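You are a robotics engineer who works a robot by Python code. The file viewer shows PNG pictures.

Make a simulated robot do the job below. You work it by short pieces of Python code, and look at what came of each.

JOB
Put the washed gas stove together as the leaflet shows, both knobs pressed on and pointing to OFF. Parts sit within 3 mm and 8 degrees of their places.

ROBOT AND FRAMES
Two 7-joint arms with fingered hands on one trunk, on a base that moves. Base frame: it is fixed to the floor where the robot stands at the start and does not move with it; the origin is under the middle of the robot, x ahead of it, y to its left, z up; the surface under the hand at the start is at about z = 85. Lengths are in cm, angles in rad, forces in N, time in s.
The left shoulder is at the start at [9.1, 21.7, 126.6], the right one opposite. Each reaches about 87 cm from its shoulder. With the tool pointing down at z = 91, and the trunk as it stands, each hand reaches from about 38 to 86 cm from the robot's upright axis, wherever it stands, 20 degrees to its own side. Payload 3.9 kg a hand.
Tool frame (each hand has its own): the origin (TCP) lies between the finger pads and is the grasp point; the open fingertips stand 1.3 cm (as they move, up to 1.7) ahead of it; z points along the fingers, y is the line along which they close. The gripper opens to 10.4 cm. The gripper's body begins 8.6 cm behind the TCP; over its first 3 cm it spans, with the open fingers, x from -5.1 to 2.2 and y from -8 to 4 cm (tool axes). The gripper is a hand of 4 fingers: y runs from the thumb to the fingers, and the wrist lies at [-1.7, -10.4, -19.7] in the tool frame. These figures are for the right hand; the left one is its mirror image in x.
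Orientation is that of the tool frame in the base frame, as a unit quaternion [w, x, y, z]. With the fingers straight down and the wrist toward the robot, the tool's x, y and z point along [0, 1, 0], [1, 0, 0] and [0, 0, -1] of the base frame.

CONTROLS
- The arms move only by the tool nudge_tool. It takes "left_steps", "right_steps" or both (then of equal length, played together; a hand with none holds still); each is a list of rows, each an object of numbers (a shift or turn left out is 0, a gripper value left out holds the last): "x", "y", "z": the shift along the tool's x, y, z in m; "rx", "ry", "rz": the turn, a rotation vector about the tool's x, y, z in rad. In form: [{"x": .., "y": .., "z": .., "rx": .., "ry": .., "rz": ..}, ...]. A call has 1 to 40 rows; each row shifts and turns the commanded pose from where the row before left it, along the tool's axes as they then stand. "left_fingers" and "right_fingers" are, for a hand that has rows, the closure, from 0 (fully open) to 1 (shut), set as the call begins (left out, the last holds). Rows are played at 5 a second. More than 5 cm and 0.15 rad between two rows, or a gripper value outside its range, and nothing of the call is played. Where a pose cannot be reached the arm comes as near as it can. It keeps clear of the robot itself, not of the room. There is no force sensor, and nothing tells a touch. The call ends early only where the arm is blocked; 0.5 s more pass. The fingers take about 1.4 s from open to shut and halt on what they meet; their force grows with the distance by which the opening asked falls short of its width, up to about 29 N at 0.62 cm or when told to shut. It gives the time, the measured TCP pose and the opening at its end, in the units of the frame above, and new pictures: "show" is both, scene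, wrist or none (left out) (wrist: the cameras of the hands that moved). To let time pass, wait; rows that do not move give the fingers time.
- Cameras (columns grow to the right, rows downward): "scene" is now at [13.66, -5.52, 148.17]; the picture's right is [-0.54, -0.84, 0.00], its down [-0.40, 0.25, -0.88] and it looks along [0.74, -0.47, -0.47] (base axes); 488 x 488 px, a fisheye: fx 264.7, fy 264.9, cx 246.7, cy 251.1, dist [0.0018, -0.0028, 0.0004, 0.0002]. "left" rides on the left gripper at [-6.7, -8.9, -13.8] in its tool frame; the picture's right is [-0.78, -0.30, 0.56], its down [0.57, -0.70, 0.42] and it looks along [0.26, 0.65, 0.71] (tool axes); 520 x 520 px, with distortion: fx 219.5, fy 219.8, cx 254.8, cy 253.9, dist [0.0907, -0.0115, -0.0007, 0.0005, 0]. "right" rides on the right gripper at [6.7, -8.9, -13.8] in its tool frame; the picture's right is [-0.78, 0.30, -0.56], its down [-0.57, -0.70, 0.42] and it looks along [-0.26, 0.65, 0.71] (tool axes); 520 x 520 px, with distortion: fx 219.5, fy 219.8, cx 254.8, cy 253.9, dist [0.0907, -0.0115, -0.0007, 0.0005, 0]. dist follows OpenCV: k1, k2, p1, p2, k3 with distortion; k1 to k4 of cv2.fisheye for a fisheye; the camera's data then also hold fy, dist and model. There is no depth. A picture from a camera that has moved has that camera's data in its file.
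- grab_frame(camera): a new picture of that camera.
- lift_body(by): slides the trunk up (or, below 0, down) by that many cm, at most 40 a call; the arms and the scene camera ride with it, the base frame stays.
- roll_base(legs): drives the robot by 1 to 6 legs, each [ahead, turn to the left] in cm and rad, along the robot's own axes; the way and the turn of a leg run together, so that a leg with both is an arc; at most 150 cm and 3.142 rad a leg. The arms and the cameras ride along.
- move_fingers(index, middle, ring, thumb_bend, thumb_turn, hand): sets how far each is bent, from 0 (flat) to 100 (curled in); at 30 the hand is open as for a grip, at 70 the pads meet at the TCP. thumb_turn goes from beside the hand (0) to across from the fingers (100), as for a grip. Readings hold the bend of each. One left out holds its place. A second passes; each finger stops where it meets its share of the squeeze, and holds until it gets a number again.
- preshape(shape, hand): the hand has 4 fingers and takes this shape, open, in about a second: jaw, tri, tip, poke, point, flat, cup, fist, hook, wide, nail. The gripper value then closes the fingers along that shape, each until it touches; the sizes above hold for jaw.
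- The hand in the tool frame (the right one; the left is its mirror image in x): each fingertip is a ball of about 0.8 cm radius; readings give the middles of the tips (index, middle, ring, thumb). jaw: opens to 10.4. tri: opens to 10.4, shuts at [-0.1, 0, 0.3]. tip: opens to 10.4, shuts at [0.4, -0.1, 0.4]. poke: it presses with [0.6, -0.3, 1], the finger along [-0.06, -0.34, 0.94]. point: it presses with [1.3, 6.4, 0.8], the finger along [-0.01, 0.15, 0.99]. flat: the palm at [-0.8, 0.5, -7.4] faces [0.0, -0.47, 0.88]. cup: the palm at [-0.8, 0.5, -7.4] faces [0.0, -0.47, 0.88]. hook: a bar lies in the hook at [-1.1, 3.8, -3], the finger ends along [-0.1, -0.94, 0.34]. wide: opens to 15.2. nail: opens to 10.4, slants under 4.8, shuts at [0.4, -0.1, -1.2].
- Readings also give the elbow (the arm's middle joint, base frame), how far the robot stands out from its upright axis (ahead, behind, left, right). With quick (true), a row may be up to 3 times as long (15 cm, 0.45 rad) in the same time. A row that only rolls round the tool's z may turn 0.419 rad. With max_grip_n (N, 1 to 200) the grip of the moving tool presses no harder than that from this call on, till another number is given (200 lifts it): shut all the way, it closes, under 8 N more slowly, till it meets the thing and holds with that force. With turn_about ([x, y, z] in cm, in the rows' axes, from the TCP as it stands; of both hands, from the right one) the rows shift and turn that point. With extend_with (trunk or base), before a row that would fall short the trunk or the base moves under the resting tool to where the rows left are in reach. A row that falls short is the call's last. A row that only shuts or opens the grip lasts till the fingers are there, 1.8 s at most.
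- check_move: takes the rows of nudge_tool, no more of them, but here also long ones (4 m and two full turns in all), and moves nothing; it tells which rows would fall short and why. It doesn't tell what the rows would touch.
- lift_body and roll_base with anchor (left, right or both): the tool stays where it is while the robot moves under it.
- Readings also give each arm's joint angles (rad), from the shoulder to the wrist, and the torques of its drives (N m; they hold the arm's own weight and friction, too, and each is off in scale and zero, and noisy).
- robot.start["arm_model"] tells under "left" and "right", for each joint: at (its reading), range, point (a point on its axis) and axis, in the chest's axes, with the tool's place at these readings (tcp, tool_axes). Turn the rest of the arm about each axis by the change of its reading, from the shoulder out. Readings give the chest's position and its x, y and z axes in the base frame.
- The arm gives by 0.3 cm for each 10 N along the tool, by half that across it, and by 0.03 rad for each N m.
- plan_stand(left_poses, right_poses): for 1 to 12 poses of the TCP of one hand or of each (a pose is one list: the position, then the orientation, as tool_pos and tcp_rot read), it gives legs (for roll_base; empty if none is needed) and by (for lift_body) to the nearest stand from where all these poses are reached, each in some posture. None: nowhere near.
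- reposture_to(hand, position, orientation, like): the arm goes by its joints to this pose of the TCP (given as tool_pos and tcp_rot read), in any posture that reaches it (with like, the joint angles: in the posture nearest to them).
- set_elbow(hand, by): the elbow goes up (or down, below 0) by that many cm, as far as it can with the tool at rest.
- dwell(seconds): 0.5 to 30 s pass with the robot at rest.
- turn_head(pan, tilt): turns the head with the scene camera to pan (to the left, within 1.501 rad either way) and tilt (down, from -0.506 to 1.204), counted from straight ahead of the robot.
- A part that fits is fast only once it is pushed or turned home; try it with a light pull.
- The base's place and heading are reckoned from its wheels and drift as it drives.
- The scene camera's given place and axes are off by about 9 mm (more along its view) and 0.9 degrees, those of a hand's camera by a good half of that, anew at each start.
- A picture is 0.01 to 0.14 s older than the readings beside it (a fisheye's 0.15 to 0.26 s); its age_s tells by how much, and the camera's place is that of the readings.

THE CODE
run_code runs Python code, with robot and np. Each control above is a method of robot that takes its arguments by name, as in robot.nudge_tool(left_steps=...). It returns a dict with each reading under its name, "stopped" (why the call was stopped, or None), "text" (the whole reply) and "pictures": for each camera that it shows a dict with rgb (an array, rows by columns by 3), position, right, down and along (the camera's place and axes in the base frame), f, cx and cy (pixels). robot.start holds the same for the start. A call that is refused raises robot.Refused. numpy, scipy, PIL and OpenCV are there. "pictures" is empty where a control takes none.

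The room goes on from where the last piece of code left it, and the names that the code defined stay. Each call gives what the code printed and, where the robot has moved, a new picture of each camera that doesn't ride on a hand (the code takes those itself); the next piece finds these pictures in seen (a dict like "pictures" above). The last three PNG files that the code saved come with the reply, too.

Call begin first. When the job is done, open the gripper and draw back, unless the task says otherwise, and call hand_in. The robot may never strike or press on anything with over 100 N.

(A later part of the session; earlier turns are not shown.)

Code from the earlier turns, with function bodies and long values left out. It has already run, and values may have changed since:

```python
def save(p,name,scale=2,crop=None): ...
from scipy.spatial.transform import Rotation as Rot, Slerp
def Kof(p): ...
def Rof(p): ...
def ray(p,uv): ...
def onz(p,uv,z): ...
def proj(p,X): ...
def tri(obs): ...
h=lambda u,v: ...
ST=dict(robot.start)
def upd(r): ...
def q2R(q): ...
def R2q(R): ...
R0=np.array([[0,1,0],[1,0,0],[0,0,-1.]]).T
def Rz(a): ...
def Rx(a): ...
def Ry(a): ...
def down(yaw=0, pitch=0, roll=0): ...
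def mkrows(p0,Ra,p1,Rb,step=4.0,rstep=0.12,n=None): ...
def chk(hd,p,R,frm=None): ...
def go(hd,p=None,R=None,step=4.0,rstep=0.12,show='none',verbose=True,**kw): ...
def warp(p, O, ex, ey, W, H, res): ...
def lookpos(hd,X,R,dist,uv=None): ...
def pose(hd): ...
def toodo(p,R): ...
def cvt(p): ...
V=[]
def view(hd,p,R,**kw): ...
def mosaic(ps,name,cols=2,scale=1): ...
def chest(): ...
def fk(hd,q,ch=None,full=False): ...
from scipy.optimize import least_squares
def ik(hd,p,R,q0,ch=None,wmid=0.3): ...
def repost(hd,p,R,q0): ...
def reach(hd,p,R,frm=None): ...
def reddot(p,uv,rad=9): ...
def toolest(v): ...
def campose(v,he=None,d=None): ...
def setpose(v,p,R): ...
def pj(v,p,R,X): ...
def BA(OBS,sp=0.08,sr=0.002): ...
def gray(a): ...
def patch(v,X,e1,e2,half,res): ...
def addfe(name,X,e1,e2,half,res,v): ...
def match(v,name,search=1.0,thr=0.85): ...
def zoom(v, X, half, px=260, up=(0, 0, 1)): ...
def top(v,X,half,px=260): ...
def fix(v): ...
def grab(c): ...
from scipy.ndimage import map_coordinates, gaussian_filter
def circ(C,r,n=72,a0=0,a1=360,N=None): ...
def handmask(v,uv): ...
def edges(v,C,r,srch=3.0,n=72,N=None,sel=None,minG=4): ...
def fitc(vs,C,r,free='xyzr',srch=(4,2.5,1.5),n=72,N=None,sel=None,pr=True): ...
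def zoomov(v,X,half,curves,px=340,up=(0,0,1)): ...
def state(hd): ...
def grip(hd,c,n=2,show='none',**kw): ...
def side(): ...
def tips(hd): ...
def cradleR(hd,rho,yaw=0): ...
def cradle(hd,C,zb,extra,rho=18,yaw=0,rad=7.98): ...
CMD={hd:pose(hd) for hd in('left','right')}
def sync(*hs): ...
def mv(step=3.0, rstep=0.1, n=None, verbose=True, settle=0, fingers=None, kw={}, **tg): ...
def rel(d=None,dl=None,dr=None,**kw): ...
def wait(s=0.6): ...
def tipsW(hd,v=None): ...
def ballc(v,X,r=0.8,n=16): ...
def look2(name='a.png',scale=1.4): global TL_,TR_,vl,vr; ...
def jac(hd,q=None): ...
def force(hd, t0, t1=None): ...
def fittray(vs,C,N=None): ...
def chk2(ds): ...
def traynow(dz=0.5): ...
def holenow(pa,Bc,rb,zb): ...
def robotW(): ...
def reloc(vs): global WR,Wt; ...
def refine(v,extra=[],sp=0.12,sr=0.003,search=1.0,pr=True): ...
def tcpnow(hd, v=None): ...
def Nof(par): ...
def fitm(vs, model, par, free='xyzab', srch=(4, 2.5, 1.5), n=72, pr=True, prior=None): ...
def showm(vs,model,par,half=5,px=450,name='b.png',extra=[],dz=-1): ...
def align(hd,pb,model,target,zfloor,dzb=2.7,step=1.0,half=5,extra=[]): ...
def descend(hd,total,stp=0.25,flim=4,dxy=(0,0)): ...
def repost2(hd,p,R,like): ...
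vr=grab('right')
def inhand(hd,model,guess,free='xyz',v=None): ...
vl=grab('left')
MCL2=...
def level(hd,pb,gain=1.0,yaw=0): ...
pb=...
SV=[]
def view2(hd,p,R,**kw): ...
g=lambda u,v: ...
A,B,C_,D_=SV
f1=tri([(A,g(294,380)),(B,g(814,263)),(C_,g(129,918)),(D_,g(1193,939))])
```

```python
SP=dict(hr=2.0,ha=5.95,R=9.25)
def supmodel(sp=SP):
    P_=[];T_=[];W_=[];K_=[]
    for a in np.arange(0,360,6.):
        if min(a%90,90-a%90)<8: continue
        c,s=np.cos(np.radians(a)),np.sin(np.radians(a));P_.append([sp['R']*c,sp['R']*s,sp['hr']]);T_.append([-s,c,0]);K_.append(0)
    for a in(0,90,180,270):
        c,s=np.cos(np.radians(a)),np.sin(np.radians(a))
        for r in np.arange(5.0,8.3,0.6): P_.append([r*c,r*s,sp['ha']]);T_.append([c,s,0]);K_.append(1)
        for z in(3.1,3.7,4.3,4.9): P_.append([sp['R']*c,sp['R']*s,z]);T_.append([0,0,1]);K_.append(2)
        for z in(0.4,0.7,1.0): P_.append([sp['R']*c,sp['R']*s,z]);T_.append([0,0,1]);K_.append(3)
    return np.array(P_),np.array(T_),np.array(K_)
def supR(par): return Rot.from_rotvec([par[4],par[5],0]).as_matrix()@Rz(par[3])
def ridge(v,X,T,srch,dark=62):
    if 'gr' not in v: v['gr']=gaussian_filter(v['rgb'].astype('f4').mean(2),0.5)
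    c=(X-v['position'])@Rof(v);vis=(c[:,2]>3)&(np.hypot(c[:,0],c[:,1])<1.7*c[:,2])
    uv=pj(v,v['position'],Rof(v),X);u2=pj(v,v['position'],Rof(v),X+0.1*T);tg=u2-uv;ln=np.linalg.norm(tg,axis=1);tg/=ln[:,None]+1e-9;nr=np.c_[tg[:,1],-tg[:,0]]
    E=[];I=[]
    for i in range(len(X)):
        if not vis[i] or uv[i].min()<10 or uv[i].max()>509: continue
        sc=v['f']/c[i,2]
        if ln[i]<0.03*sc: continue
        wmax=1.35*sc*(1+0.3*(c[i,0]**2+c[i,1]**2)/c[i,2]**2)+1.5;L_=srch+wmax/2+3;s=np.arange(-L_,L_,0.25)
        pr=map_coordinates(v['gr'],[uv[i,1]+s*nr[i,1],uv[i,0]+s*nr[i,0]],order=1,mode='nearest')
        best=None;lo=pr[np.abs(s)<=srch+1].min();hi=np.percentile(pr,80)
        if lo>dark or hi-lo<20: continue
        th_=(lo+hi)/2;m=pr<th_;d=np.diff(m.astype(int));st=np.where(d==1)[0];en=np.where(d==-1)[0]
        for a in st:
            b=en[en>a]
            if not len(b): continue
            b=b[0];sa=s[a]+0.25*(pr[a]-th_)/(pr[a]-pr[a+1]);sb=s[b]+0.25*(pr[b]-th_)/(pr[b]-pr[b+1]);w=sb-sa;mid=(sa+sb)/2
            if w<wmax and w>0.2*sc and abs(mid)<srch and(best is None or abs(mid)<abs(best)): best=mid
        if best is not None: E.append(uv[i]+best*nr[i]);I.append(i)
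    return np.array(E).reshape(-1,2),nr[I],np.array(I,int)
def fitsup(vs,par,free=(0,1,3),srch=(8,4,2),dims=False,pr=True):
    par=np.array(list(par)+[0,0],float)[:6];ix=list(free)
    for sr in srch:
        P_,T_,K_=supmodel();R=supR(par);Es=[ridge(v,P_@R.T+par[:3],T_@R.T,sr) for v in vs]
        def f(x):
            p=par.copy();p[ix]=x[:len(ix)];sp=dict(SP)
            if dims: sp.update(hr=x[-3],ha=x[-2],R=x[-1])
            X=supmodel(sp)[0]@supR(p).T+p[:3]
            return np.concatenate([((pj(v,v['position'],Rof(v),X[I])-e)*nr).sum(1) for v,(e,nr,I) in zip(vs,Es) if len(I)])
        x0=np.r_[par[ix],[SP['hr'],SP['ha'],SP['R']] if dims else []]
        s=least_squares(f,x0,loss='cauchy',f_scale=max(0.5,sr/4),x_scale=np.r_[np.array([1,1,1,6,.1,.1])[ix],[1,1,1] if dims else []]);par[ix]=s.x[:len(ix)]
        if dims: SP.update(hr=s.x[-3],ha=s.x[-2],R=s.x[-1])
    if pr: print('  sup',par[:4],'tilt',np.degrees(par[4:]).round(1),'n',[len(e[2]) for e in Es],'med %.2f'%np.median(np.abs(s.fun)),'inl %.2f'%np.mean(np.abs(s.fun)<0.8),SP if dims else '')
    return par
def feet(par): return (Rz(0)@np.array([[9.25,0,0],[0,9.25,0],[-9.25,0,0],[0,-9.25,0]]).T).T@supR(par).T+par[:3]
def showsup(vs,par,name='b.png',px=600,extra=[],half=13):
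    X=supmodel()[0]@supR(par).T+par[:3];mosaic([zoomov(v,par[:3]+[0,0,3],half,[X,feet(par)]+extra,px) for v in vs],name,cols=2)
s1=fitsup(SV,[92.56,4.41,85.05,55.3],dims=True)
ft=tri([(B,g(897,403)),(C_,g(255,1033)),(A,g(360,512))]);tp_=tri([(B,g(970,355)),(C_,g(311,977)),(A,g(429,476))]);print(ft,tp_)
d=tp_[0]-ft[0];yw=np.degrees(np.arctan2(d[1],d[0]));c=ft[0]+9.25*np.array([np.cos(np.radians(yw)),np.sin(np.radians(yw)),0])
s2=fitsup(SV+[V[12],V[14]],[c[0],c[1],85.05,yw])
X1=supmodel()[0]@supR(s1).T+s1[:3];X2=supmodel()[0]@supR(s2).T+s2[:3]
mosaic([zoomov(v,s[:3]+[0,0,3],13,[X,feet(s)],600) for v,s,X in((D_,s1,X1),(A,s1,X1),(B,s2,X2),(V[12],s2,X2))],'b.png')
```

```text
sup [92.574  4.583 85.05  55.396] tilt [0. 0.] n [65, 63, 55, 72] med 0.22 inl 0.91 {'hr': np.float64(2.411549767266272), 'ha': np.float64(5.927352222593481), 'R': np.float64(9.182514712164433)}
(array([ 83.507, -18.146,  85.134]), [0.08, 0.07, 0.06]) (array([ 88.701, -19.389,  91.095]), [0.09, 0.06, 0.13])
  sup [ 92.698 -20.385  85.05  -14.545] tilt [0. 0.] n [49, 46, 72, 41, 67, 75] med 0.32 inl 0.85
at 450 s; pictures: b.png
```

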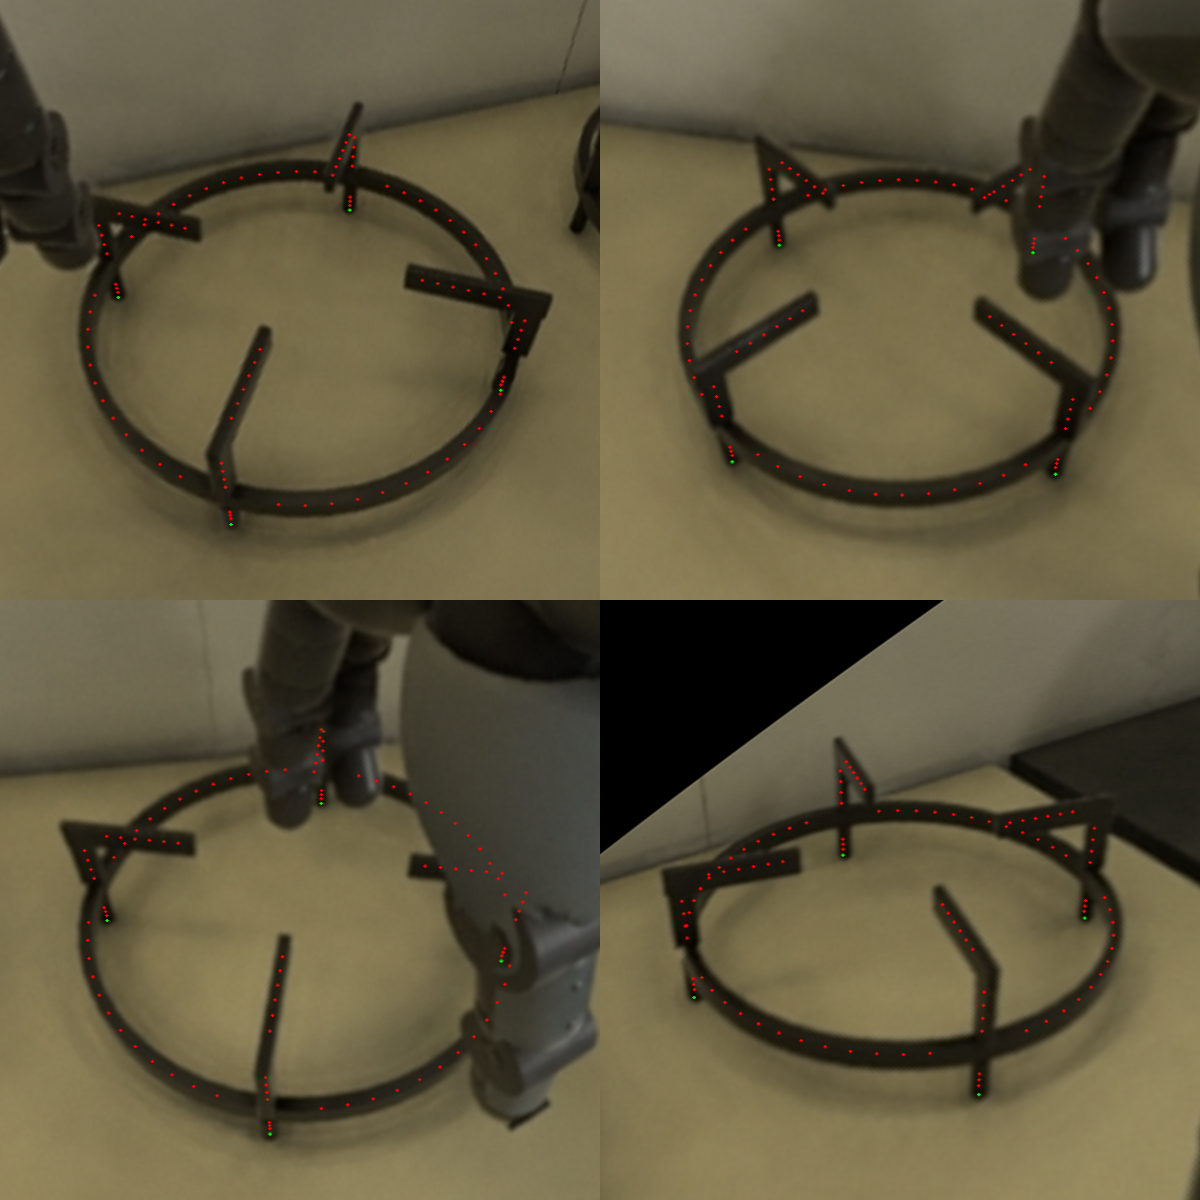

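```python
mv(left=([74,26,104],down(-32,12)))
upd(robot.preshape(shape='jaw',hand='right'));grip('right',0.55,3,max_grip_n=200)
def suppose(s,k,r=5.9,z=6.15):
    a=s[3]+90*k;u=np.array([np.cos(np.radians(a)),np.sin(np.radians(a)),0])
    return s[:3]+u*r+[0,0,z],down(a+90)
pg,Rg=suppose(s1,2);print(pg,np.degrees(np.arctan2(Rg[1,1],Rg[0,1])))
print(reach('right',pg,Rg,frm=[([80,-12,99],down(-15)),(pg+[0,0,5],Rg)]))
mv(right=([80,-12,99],down(-15)));mv(right=(pg+[0,0,4],Rg),step=2,settle=2);state('right')
look2();refine(vl);refine(vr);s=fitsup([vl,vr],s1);showsup([vl,vr],s);p,R=tcpnow('right',vr);print(p,np.degrees(np.arctan2(R[1,1],R[0,1])))
```

```text
left at [ 74.28   26.053 104.25 ] err [0.28  0.053 0.25 ] rot [0.29 0.06 0.03] w 9.2 elbow [ 38.  59. 116.] t 452.4
[89.223 -0.273 91.2  ] -34.604247565723654
True
  right at [ 80.4   -11.944  98.77 ] err [ 0.4    0.056 -0.23 ] rot [0.15 0.18 0.28] w 4.56 elbow [ 42. -29. 108.] t 456.6
  right at [89.438 -0.037 95.17 ] err [ 0.215  0.237 -0.03 ] rot [ 0.15 -0.18  0.42] w 4.56 elbow [ 51. -15. 110.] t 459.1
right [89.438 -0.037 95.17 ] yaw -34.2 z [ 0.003  0.003 -1.   ] w 4.56 bend [52.0, 52.0, 52.0, 53.0, 100.0] 
  tips [[0.97, 3.09, 0.41], [-1.14, 3.14, 0.41], [-3.22, 3.15, 0.16], [0.03, -3.19, 0.33]] 
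  q [0.925, 0.36, -0.794, 1.232, 0.258, -1.543, 1.375] elbow [ 50.764 -14.513 109.72 ] chest z 124.17
tipsL [ 78.381  22.187 104.967  69.743  28.945 102.841] tipsR [92.48  -0.994 94.829 86.756  1.755 94.908] gap 25.19
 fing [-1.19, 5.54, 0.39] [-0.02, -5.57, 0.24] [0.97, 3.09, 0.41] [0.03, -3.19, 0.33]
 tq [11.83, 6.64, 7.74, 4.46, -1.15, 0.82, 0.08] [17.96, 2.65, 6.19, 4.58, -1.35, 0.13, 0.04]
  refine left 4 med 0.11 max 0.44 [-0.074 -0.072  0.021  0.003  0.041  0.029]
  refine: no marks
  sup [92.577  4.614 85.05  55.45 ] tilt [0. 0.] n [77, 72] med 0.29 inl 0.89 
[89.378 -0.063 95.236] -34.17572681156427
at 459 s; pictures: scene, a.png, b.png
```

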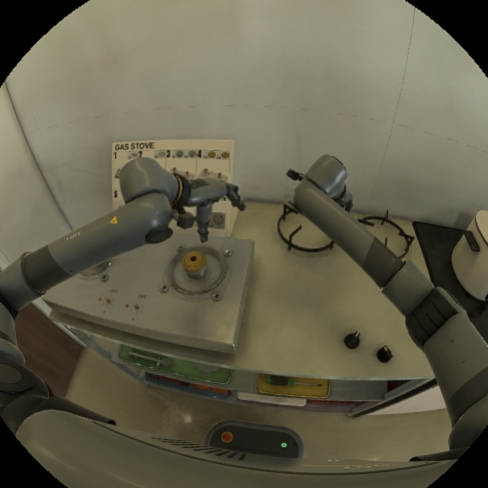

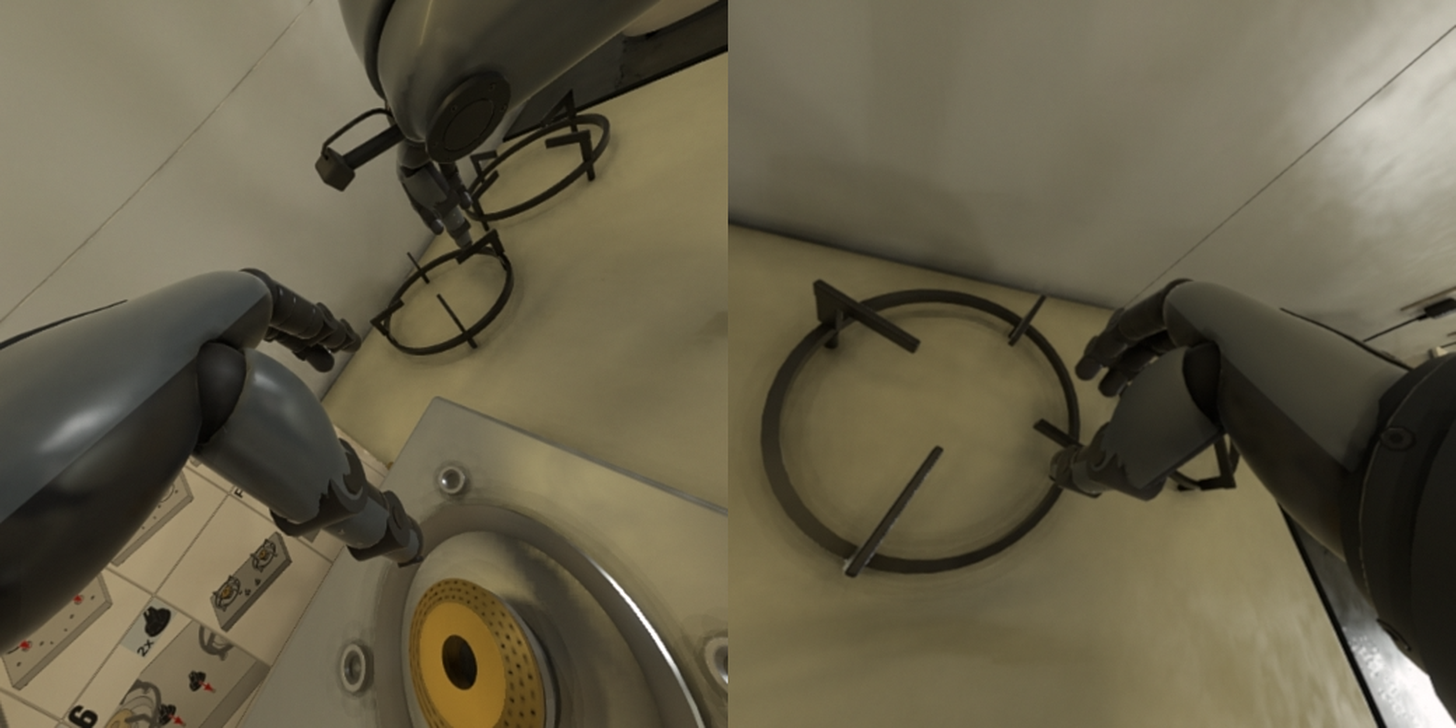

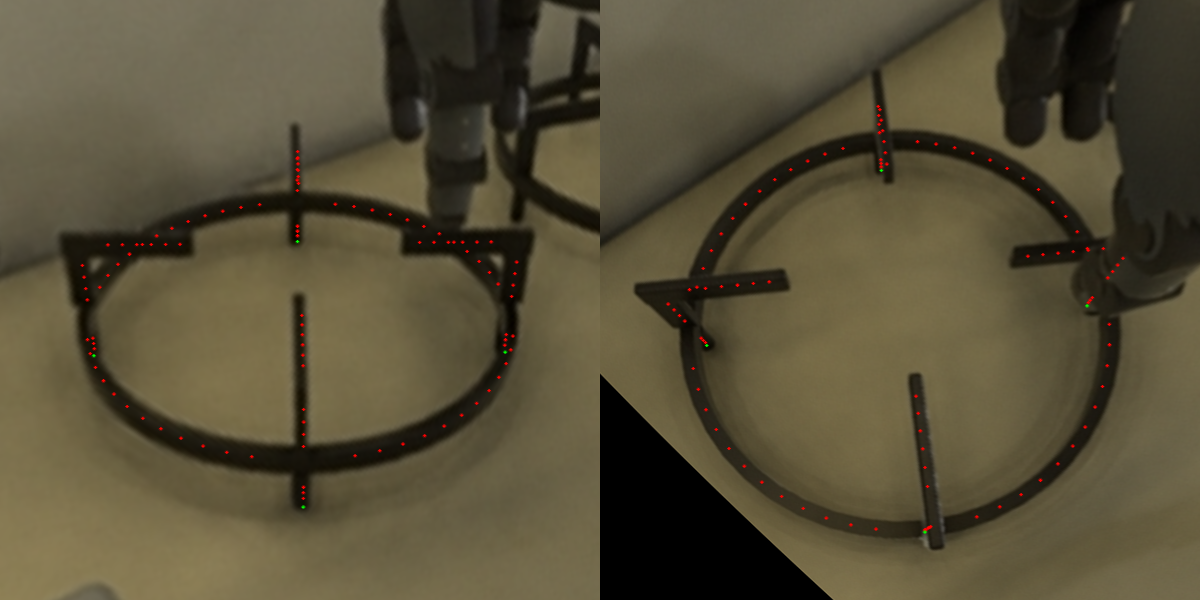

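```python
pg,Rg=suppose(s,2,r=5.8,z=6.2)
def servo(hd,p,R,pt,Rt,**kw):
    # move the commanded pose by the difference between the seen pose (p,R) and the wanted one
    c,Rc=CMD[hd];return mv(**{hd:(c+pt-p,Rt@R.T@Rc)},**kw)
servo('right',p,R,pg,Rg,step=1,settle=2)
grip('right',0.85,2);grip('right',1.0,1,max_grip_n=200);wait(0.5);state('right')
look2(None);refine(vl);s0=fitsup([vl,vr],s,free=range(6),srch=(4,2));p,R=tcpnow('right',vr);print(R.T@(s0[:3]-p))
t0=list(ST['right_joint torques'])
rel(dr=[0,0,1.5],step=0.3,settle=2)
def supnow(s,dz=0,name='b.png',srch=(10,5,2),extra=[]):
    look2(None);refine(vl,pr=False);refine(vr,pr=False);s=s.copy();s[:3]+=dz
    s=fitsup([vl,vr],s,free=range(6),srch=srch);print('  feet z',feet(s)[:,2]);
    if name: showsup([vl,vr],s,name,extra=extra)
    return s
s=supnow(s0,np.array([0,0,1.0]));print(force('right',t0));state('right')
```

```text
right at [89.434 -0.027 91.37 ] err [0.301 0.346 0.156] rot [ 0.14 -0.19  0.44] w 4.56 elbow [ 51. -14. 109.] t 460.3
right [89.429 -0.041 91.33 ] yaw -34.4 z [ 0.003 -0.003 -1.   ] w 0.14 bend [70.0, 70.0, 70.0, 70.0, 100.0] 
  tips [[0.72, 0.74, 0.37], [-1.06, 0.89, 0.32], [-2.99, 0.95, -0.04], [-0.1, -0.74, 0.16]] 
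  q [0.892, 0.332, -0.827, 1.161, 0.225, -1.464, 1.405] elbow [ 50.533 -14.135 108.73 ] chest z 124.17
tipsL [ 78.377  22.163 104.977  69.738  28.922 102.852] tipsR [90.409  0.067 90.91  88.724  0.23  91.115] gap 25.39
 fing [-1.19, 5.54, 0.39] [-0.02, -5.57, 0.24] [0.72, 0.74, 0.37] [-0.1, -0.74, 0.16]
 tq [12.12, 7.0, 8.31, 4.66, -1.22, 0.82, 0.02] [18.32, 3.18, 6.35, 4.76, -1.56, 0.13, 0.08]
  refine left 4 med 0.10 max 0.40 [-0.076 -0.055  0.011  0.002  0.052  0.039]
  sup [92.627  4.556 85.094 55.921] tilt [ 0.1 -0.1] n [75, 62] med 0.30 inl 0.91 
[5.681 0.004 6.179]
  right at [89.519 -0.352 92.96 ] err [0.385 0.021 0.246] rot [-0.02 -0.18  0.44] w 0.13 elbow [ 51. -14. 109.] t 466.1
tipsL [ 78.413  22.152 104.954  69.774  28.912 102.831] tipsR [90.479 -0.176 92.517 88.877  0.091 92.706] gap 25.57
 fing [-1.19, 5.54, 0.39] [-0.02, -5.57, 0.24] [0.72, 0.74, 0.37] [0.03, -0.73, 0.18]
 tq [12.0, 6.81, 7.94, 4.8, -1.22, 0.89, 0.03] [19.16, 2.53, 6.86, 5.3, -1.85, 0.24, 0.17]
  sup [92.342  3.806 86.098 53.331] tilt [-3.5  5.6] n [78, 60] med 0.39 inl 0.83 
  feet z [85.101 86.489 87.095 85.706]
[-0.1  0.6  1.6]
right [89.519 -0.352 92.96 ] yaw -34.5 z [ 0.001 -0.004 -1.   ] w 0.13 bend [69.0, 70.0, 70.0, 70.0, 100.0] 
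  tips [[0.72, 0.74, 0.37], [-1.1, 0.79, 0.31], [-3.03, 0.78, -0.05], [0.03, -0.73, 0.18]] 
  q [0.902, 0.34, -0.808, 1.189, 0.232, -1.503, 1.388] elbow [ 50.652 -14.366 109.14 ] chest z 124.17
at 466 s; pictures: scene, b.png
```

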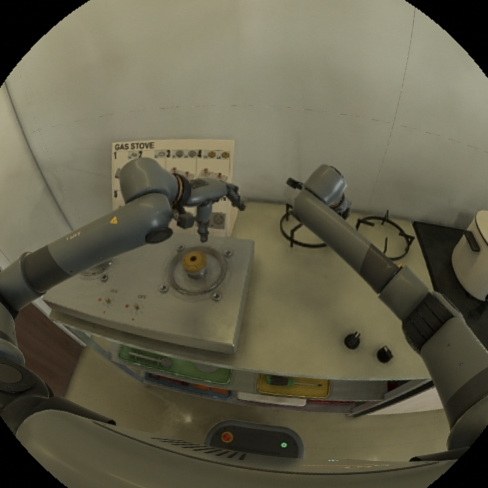

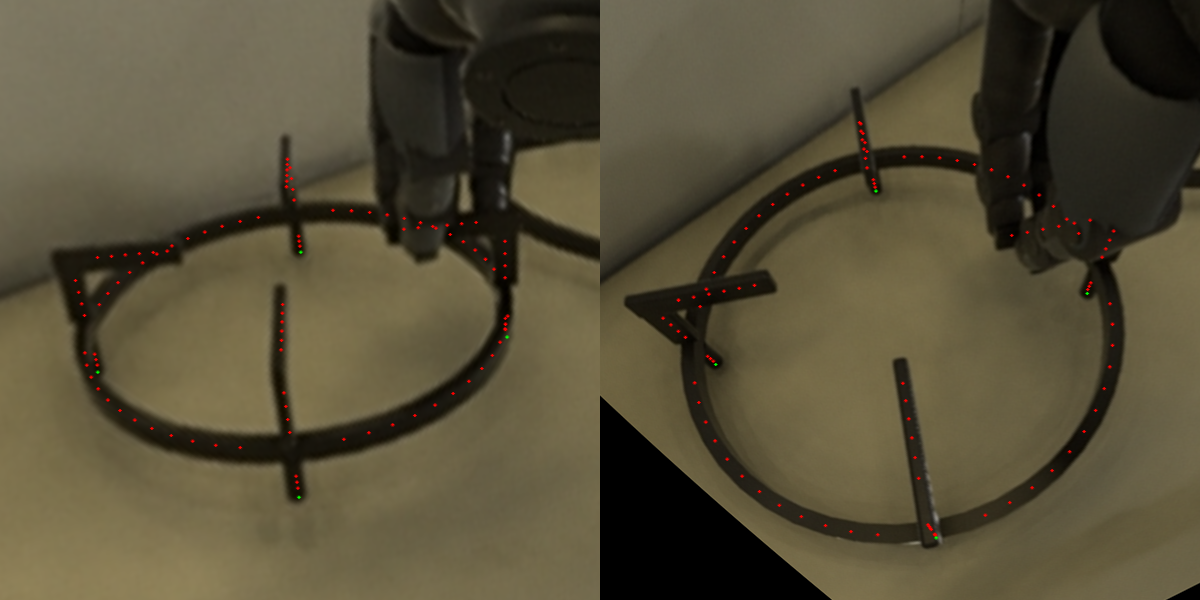

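```python
rel(dr=[0,0,-1.55],step=0.3,settle=2)
grip('right',0.8,3);s=supnow(s0,name=None,srch=(6,3))
p,R=tcpnow('right',vr);pg,Rg=suppose(np.r_[s[:2],85.05,s[3]],2,r=5.8,z=6.15);servo('right',p,R,pg,Rg,step=1,settle=2)
grip('right',1.0,1,max_grip_n=200)
r=upd(robot.move_fingers(hand='right',index=82,middle=82,ring=82,thumb_bend=82));wait(0.7);state('right')
s0=supnow(s,name=None,srch=(4,2));t0=list(ST['right_joint torques'])
rel(dr=[0,0,1.5],step=0.3,settle=2)
s=supnow(s0,np.array([0,0,1.2]));print(force('right',t0));state('right')
```

```text
right at [89.562 -0.255 91.32 ] err [0.428 0.118 0.156] rot [ 0.05 -0.27  0.33] w 0.06 elbow [ 50. -15. 108.] t 467.8
tipsL [ 78.368  22.159 104.977  69.729  28.918 102.852] tipsR [91.236 -0.597 90.914 87.736  0.847 91.188] gap 25.41
 fing [-1.19, 5.54, 0.39] [-0.02, -5.57, 0.24] [0.85, 1.76, 0.42] [0.05, -1.94, 0.14]
 tq [11.69, 7.35, 8.19, 4.44, -1.19, 0.86, 0.12] [17.51, 2.59, 5.98, 4.53, -1.33, 0.08, 0.05]
  sup [92.711  4.296 85.142 54.302] tilt [-0.1 -0. ] n [76, 64] med 0.50 inl 0.76 
  feet z [85.129 85.133 85.155 85.151]
  right at [89.501 -0.36  91.01 ] err [ 0.345  0.131 -0.022] rot [ 0.01 -0.23  0.57] w 2.18 elbow [ 50. -14. 109.] t 470.1
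right [89.466 -0.333 90.98 ] yaw -35.4 z [ 0.003 -0.    -1.   ] w 0.49 bend [67.0, 71.0, 72.0, 69.0, 100.0] 
  tips [[0.83, 1.05, 0.45], [-1.08, 0.45, 0.21], [-3.02, 0.09, -0.1], [0.06, -0.75, 0.15]] 
  q [0.888, 0.325, -0.82, 1.15, 0.215, -1.468, 1.414] elbow [ 50.227 -14.211 108.59 ] chest z 124.17
tipsL [ 78.374  22.167 104.977  69.736  28.926 102.851] tipsR [90.757 -0.243 90.552 88.843  0.172 90.847] gap 25.58
 fing [-1.19, 5.54, 0.39] [-0.02, -5.57, 0.24] [0.83, 1.05, 0.45] [0.06, -0.75, 0.15]
 tq [11.33, 7.18, 7.86, 4.47, -1.21, 0.86, 0.0] [18.44, 3.03, 6.27, 4.64, -1.69, 0.06, 0.11]
  sup [93.773  3.553 84.91  54.691] tilt [ 0.8 -2.5] n [28, 18] med 0.21 inl 0.87 
  feet z [85.245 84.647 84.574 85.172]
  right at [89.517 -0.585 92.66 ] err [ 0.361 -0.093  0.128] rot [ 0.02 -0.07  0.46] w 0.55 elbow [ 51. -14. 109.] t 475.1
tipsL [ 78.407  22.155 104.955  69.768  28.914 102.831] tipsR [90.931 -0.533 92.077 88.878 -0.035 92.481] gap 25.82
 fing [-1.19, 5.54, 0.39] [-0.02, -5.57, 0.24] [0.91, 1.18, 0.55] [0.12, -0.78, 0.15]
 tq [11.76, 7.16, 7.54, 4.41, -1.14, 0.84, 0.02] [18.87, 3.44, 6.83, 5.23, -1.85, 0.16, 0.11]
  sup [93.557  2.826 86.071 58.   ] tilt [0.  7.7] n [40, 22] med 0.19 inl 0.89 
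  feet z [85.423 87.118 86.72  85.024]
[ 0.4 -0.1  0.9]
right [89.517 -0.585 92.66 ] yaw -35.6 z [-0.002 -0.001 -1.   ] w 0.55 bend [65.0, 71.0, 73.0, 69.0, 100.0] 
  tips [[0.91, 1.18, 0.55], [-1.08, 0.45, 0.21], [-2.85, -0.09, -0.32], [0.12, -0.78, 0.15]] 
  q [0.899, 0.333, -0.799, 1.18, 0.222, -1.506, 1.396] elbow [ 50.627 -14.147 109.15 ] chest z 124.17
at 475 s; pictures: scene, b.png
```

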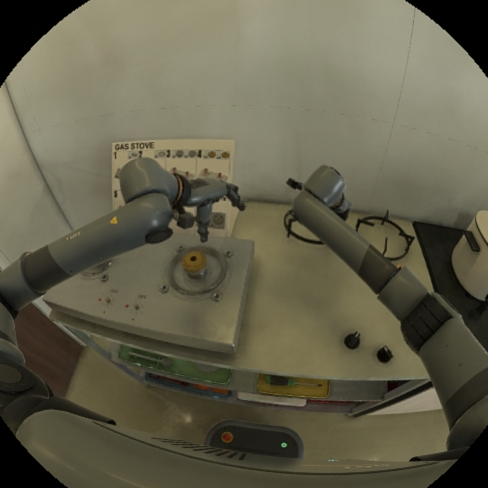

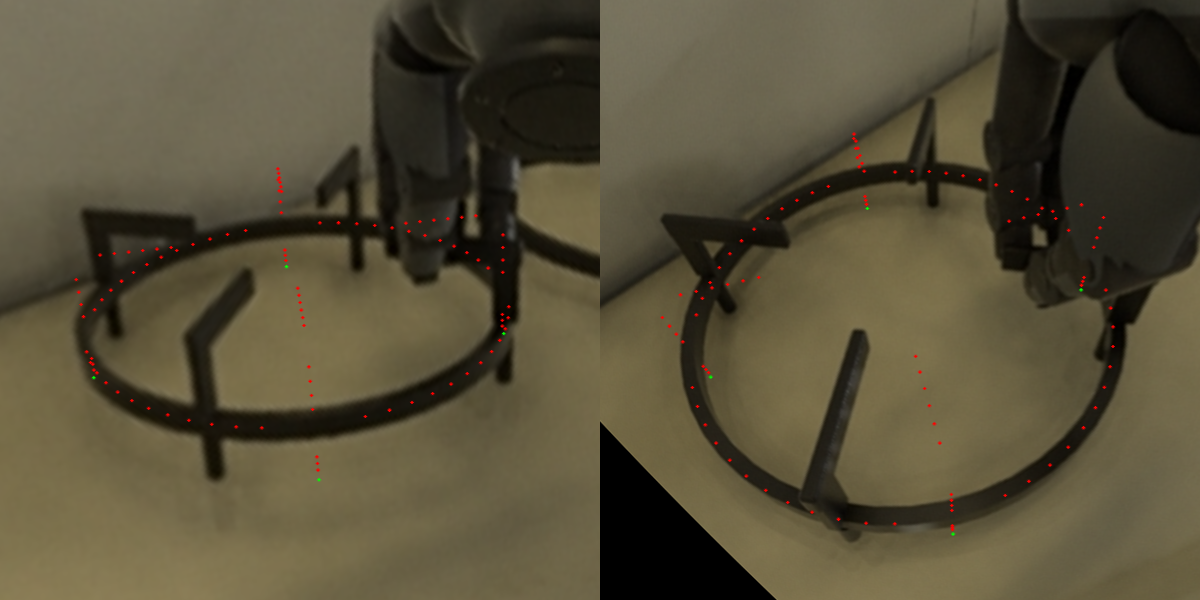

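```python
rel(dr=[0,0,-1.55],step=0.3,settle=2)
grip('right',0.55,4);rel(dr=[0,0,5],step=1.5,settle=2)
look2(None);refine(vl)
best=None
for y in(34,38,42,46):
    s=fitsup([vl,vr],[93.8,3.3,85.05,y],srch=(10,5,2))
    n_=sum(len(ridge(v,supmodel()[0]@supR(s).T+s[:3],supmodel()[1]@supR(s).T,1.2)[2]) for v in(vl,vr))
    if best is None or n_>best[0]: best=(n_,s)
s1=best[1];print(best);showsup([vl,vr],s1)
```

```text
right at [89.359 -0.294 91.13 ] err [0.204 0.198 0.148] rot [ 0.06 -0.48  0.57] w 0.63 elbow [ 51. -14. 109.] t 477.6
  right at [89.256 -0.474 95.91 ] err [ 0.1    0.017 -0.072] rot [-0.07 -0.14  0.57] w 4.6 elbow [ 51. -14. 110.] t 481.0
tipsL [ 78.363  22.167 104.977  69.725  28.926 102.851] tipsR [92.395 -1.436 95.464 86.768  1.353 95.563] gap 25.59
 fing [-1.19, 5.54, 0.39] [-0.02, -5.57, 0.24] [1.04, 3.07, 0.42] [0.04, -3.13, 0.32]
 tq [11.93, 6.75, 7.92, 5.06, -1.21, 0.81, 0.1] [18.15, 2.96, 6.15, 4.28, -1.31, 0.14, 0.05]
  refine left 4 med 0.10 max 0.39 [-0.074 -0.054  0.012  0.003  0.05   0.04 ]
  sup [94.56   2.487 85.05  30.143] tilt [0. 0.] n [75, 69] med 0.34 inl 0.82 
  sup [94.559  2.487 85.05  30.143] tilt [0. 0.] n [75, 69] med 0.34 inl 0.82 
  sup [94.56   2.487 85.05  30.143] tilt [0. 0.] n [75, 69] med 0.34 inl 0.82 
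  sup [94.561  2.488 85.05  30.154] tilt [0. 0.] n [76, 68] med 0.32 inl 0.83 
(135, array([94.561,  2.488, 85.05 , 30.154,  0.   ,  0.   ]))
at 481 s; pictures: scene, b.png
```

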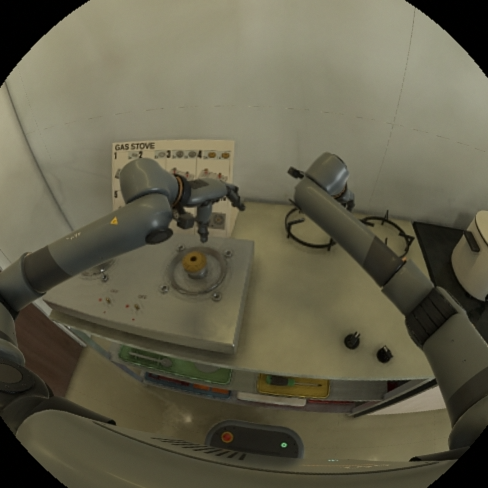

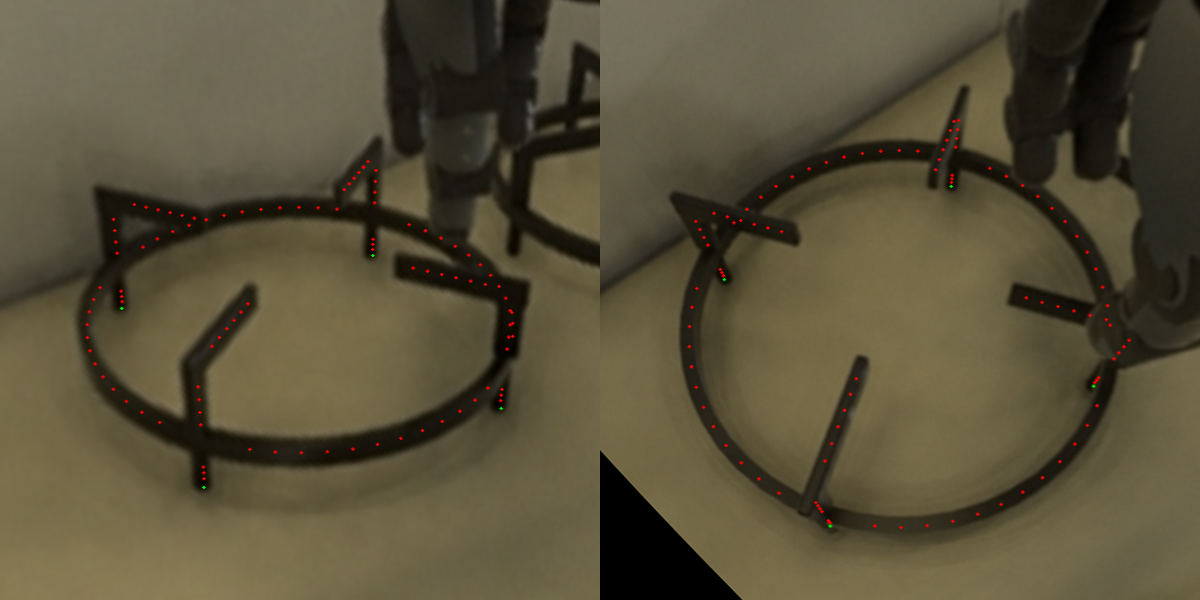

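```python
pg,Rg=suppose(s1,2,r=6.2,z=6.15);pe=np.array([70,2,91.2]);Re=down(-88)
print(pg,np.degrees(np.arctan2(Rg[1,1],Rg[0,1])),reach('right',pe,Re,frm=[(pg+[0,0,4],Rg),(pg,Rg)]))
q=np.array(ST['right_joint angles']);print(ik('right',pg,Rg,q));print(ik('right',pe,Re,q))
```

```text
[89.2   -0.627 91.2  ] -59.845807874664025 True
(array([ 1.313,  0.421, -1.512,  1.04 ,  0.925, -1.5  ,  2.054]), 0.0, 0.51, array([ 55.152, -12.97 , 119.121]))
(array([ 0.382, -0.401, -0.255,  1.38 , -0.921, -2.007,  1.73 ]), 0.47, 0.0, array([ 36.508,   2.034, 100.754]))
at 481 s; pictures: scene
```

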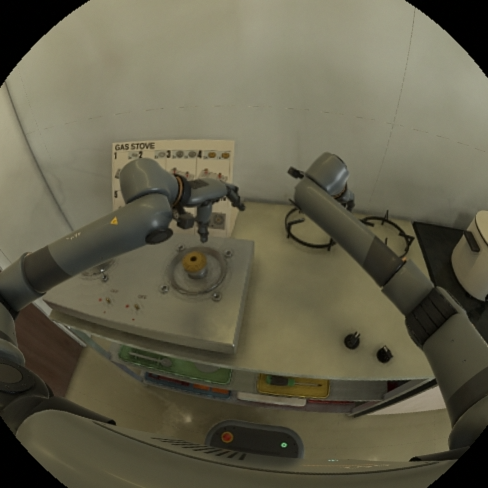

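```python
mv(left=([72,36,106],down(-32,10)))
mv(right=(pg+[0,0,4.5],Rg),settle=2)
vr=grab('right');s=fitsup([vr],s1);p,R=tcpnow('right',vr);pg,Rg=suppose(s,2,r=6.2,z=6.15)
servo('right',p,R,pg,Rg,step=1,settle=2)
grip('right',0.85,2);grip('right',1.0,1,max_grip_n=200)
c,Rc=CMD['right'];mv(right=(c+[-8,0.3,0.15],Rz(-12)@Rc),step=0.6,rstep=0.02,settle=1)
s=s.copy();s[0]-=7.3;s[1]-=0.9;s[3]-=12;s=supnow(s);state('right')
```

```text
left at [ 72.165  35.879 106.22 ] err [ 0.165 -0.121  0.22 ] rot [-0.03 -0.05  0.09] w 9.2 elbow [ 31.  62. 125.] t 482.4
  right at [89.54  -0.706 95.67 ] err [ 0.34  -0.079 -0.03 ] rot [0.   0.   0.31] w 4.6 elbow [ 53. -10. 112.] t 484.1
  sup [94.584  2.346 85.05  30.27 ] tilt [0. 0.] n [72] med 0.28 inl 0.94 
  right at [89.306 -0.605 91.11 ] err [ 0.32   0.042 -0.111] rot [ 0.05 -0.01  0.53] w 4.6 elbow [ 52.  -9. 111.] t 485.6
  right at [81.28  -0.261 91.31 ] err [ 0.294  0.087 -0.061] rot [ 0.08 -0.13  0.26] w 0.05 elbow [ 49. -12. 106.] t 492.1
tipsL [ 76.19   31.987 106.775  67.491  38.772 105.013] tipsR [82.148 -0.769 90.968 80.931  0.462 91.146] gap 35.53
 fing [-1.19, 5.54, 0.39] [-0.02, -5.57, 0.24] [0.77, 0.75, 0.42] [0.0, -0.8, 0.24]
 tq [9.87, 9.81, 7.98, 2.04, -1.06, 0.93, 0.04] [17.47, 1.09, 5.36, 5.26, -1.57, -0.42, 0.02]
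  sup [86.978  1.246 85.226 14.237] tilt [0.7 1.4] n [64, 60] med 0.32 inl 0.86 
  feet z [85.03  85.384 85.422 85.068]
right [81.28  -0.261 91.31 ] yaw -71.8 z [ 0.002  0.001 -1.   ] w 0.05 bend [70.0, 70.0, 70.0, 69.0, 100.0] 
  tips [[0.77, 0.75, 0.42], [-1.04, 0.65, 0.35], [-3.0, 0.72, 0.01], [0.0, -0.8, 0.24]] 
  q [0.808, 0.211, -0.756, 1.253, 0.105, -1.969, 1.939] elbow [ 48.734 -11.597 106.11 ] chest z 124.25
at 492 s; pictures: scene, b.png
```

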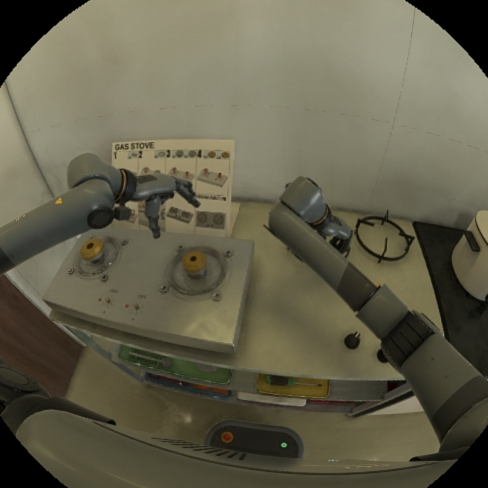

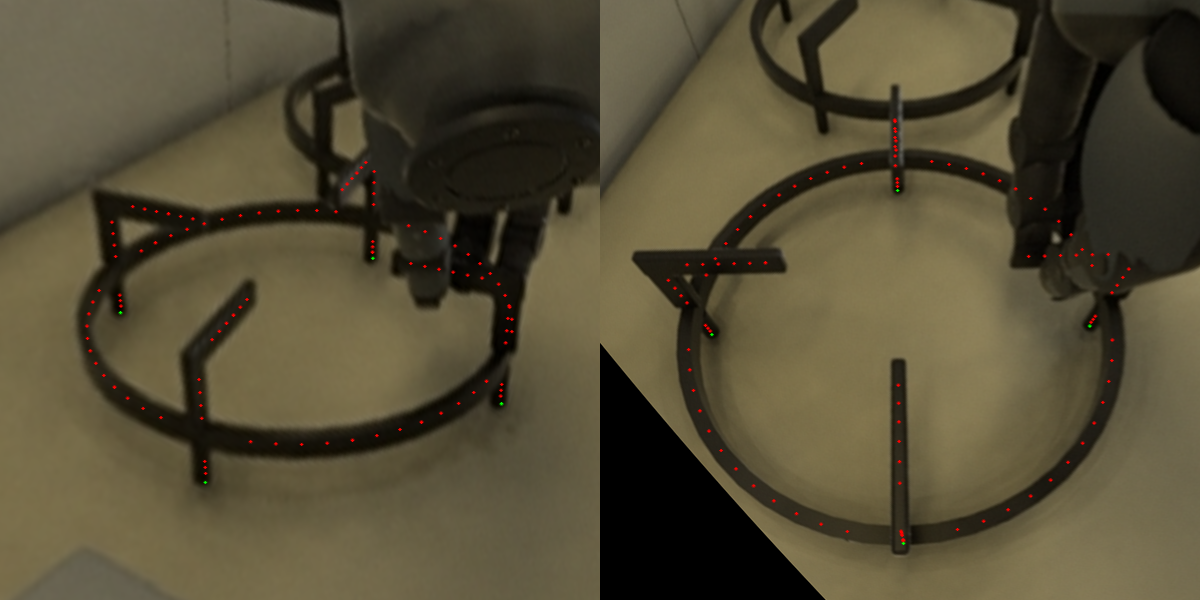

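```python
r=upd(robot.set_elbow(hand='right',by=10));state('right')
c,Rc=CMD['right']
if reach('right',pose('right')[0]+[-9,0.5,0],Rz(-9)@pose('right')[1]):
    mv(right=(c+[-9,0.5,0],Rz(-9)@Rc),step=0.6,rstep=0.02,settle=1)
    s[0]-=8.9;s[1]-=0.5;s[3]-=10
    rel(dr=[0,0,-0.15],n=1,verbose=False);grip('right',0.55,4);rel(dr=[0,0,5],step=1.5,settle=2)
    look2(None);refine(vl);s1=fitsup([vl,vr],np.r_[s[:2],85.05,s[3]],srch=(10,5,2));showsup([vl,vr],s1);state('right')
```

```text
right [81.267 -0.256 91.3  ] yaw -71.8 z [ 0.001 -0.002 -1.   ] w 0.05 bend [70.0, 70.0, 70.0, 69.0, 100.0] 
  tips [[0.77, 0.75, 0.42], [-1.04, 0.65, 0.35], [-3.0, 0.72, 0.01], [0.03, -0.7, 0.22]] 
  q [1.173, 0.539, -1.346, 1.41, 0.846, -1.82, 2.351] elbow [ 53.713 -17.221 116.29 ] chest z 124.2
  right at [72.233  0.171 91.39 ] err [0.247 0.019 0.019] rot [-0.15 -0.2   0.28] w 0.05 elbow [ 53. -20. 117.] t 498.0
  right at [72.233  0.193 96.27 ] err [0.247 0.041 0.049] rot [-0.   -0.28  0.4 ] w 4.54 elbow [ 54. -20. 125.] t 501.9
tipsL [ 76.13   31.983 106.758  67.433  38.768 104.981] tipsR [73.712 -2.689 95.827 71.61   3.351 95.873] gap 35.04
 fing [-1.19, 5.54, 0.39] [-0.02, -5.57, 0.24] [1.04, 3.11, 0.42] [-0.06, -3.19, 0.36]
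 tq [9.65, 9.11, 8.28, 2.22, -1.1, 0.9, 0.06] [15.11, 3.85, 8.74, -0.63, -1.0, -0.76, -0.01]
  refine left 9 med 0.14 max 0.25 [ 0.002  0.066 -0.033  0.012  0.06  -0.077]
  sup [78.218  0.817 85.05   4.713] tilt [0. 0.] n [71, 69] med 0.40 inl 0.81 
right [72.233  0.193 96.27 ] yaw -80.7 z [ 0.004 -0.001 -1.   ] w 4.54 bend [52.0, 52.0, 52.0, 55.0, 100.0] 
  tips [[1.04, 3.11, 0.42], [-1.05, 3.04, 0.45], [-3.19, 3.05, 0.04], [-0.06, -3.19, 0.36]] 
  q [1.44, 0.742, -1.56, 1.843, 1.281, -1.876, 2.805] elbow [ 54.17  -20.406 124.96 ] chest z 123.88
at 502 s; pictures: scene, b.png
```

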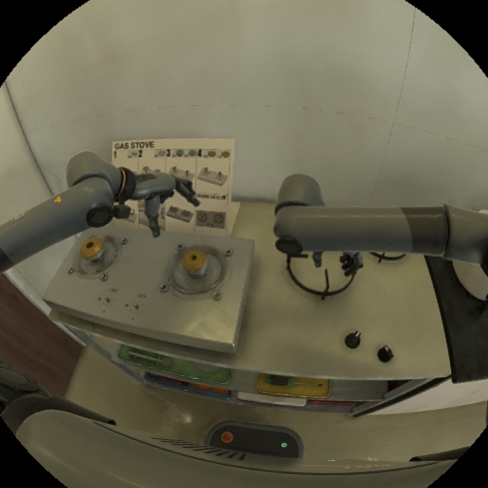

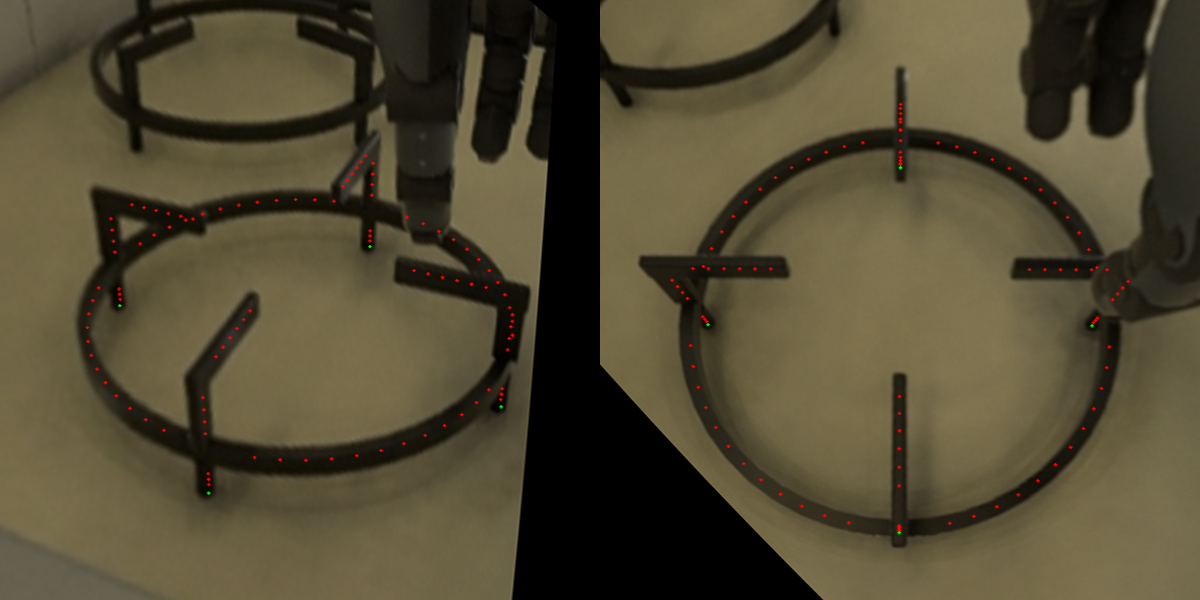

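```python
def bipose(hd,s,r=7.1,z=5.9,rho=17):
    sg=1 if hd=='right' else -1
    R=Rz(s[3])@Rx(sg*rho)@R0;m=np.array([0.37*sg,0,0.3])
    M=np.array(s[:3])+Rz(s[3])@np.array([0,-sg*r,z]);return M-R@m,R
pr_,Rr_=bipose('right',s1);pl_,Rl_=bipose('left',s1)
mv(right=([76,-4,99],down(-40)),step=2.5);mv(right=(pr_+[0,-1,6],Rr_),step=2.5)
upd(robot.preshape(shape='tip',hand='right'));upd(robot.preshape(shape='tip',hand='left'));grip('right',0.62,3);grip('left',0.62,3,max_grip_n=200)
mv(left=([76,20,106],down(-10)));mv(left=(pl_+[0,2,10],Rl_))
mv(left=(pl_+[0,0,3],Rl_),right=(pr_+[0,0,3],Rr_),step=2,settle=2);state('left');state('right')
look2();refine(vl);refine(vr);s=fitsup([vl,vr],s1);showsup([vl,vr],s)
```

```text
right at [76.361 -4.051 98.94 ] err [ 0.361 -0.051 -0.06 ] rot [-0.18 -0.14  0.15] w 4.54 elbow [ 50. -28. 129.] t 504.0
  right at [79.286 -7.587 97.18 ] err [0.449 0.113 0.051] rot [ 0.21 -0.09  0.22] w 4.54 elbow [ 43. -34. 130.] t 506.3
  left at [ 76.053  20.04  105.91 ] err [ 0.053  0.04  -0.09 ] rot [ 0.34 -0.12  0.15] w 3.98 elbow [ 48.  52. 116.] t 515.5
  left at [ 77.593  10.454 101.1  ] err [-0.005  0.122 -0.029] rot [0.05 0.05 0.07] w 3.98 elbow [ 49.  46. 111.] t 516.8
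  left at [77.514  8.255 93.74 ] err [-0.085 -0.077 -0.389] rot [ 0.   -0.08 -0.07] w 3.98 elbow [ 47.  44. 108.] t 518.2
  right at [79.301 -6.599 94.01 ] err [ 0.463  0.101 -0.119] rot [ 0.1  -0.01  0.07] w 3.99 elbow [ 44. -34. 128.] t 518.2
left [77.514  8.255 93.74 ] yaw 4.6 z [ 0.025 -0.291 -0.956] w 3.98 bend [55.0, 93.0, 95.0, 55.0, 100.0] 
  tips [[-0.92, 2.66, 0.4], [1.13, -0.34, -4.66], [2.98, -0.67, -5.43], [0.03, -2.76, 0.31]] 
  q [0.775, 0.545, -1.045, 1.785, 0.361, -1.232, 1.475] elbow [ 47.381  43.644 108.03 ] chest z 124.67
right [79.301 -6.599 94.01 ] yaw 4.8 z [-0.024  0.293 -0.956] w 3.99 bend [56.0, 93.0, 95.0, 54.0, 100.0] 
  tips [[0.92, 2.55, 0.43], [-1.1, -0.29, -4.59], [-3.0, -0.7, -5.36], [-0.01, -2.92, 0.29]] 
  q [1.274, 1.307, -1.724, 1.92, 0.785, -0.443, 1.445] elbow [ 43.846 -33.96  127.52 ] chest z 124.67
tipsL [80.216  7.453 93.617 74.738  7.946 93.424] tipsR [81.667 -5.382 93.889 76.294 -6.765 93.743] gap 13.77
 fing [-0.92, 2.66, 0.4] [0.03, -2.76, 0.31] [0.92, 2.55, 0.43] [-0.01, -2.92, 0.29]
 tq [14.71, 2.0, 7.4, 7.54, -1.46, 0.48, 0.03] [13.57, 6.34, 9.04, -0.29, -0.79, 0.38, 0.03]
  refine: no marks
  refine: no marks
  sup [78.218  0.772 85.05   4.628] tilt [0. 0.] n [69, 67] med 0.29 inl 0.87
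at 518 s; pictures: scene, a.png, b.png
```

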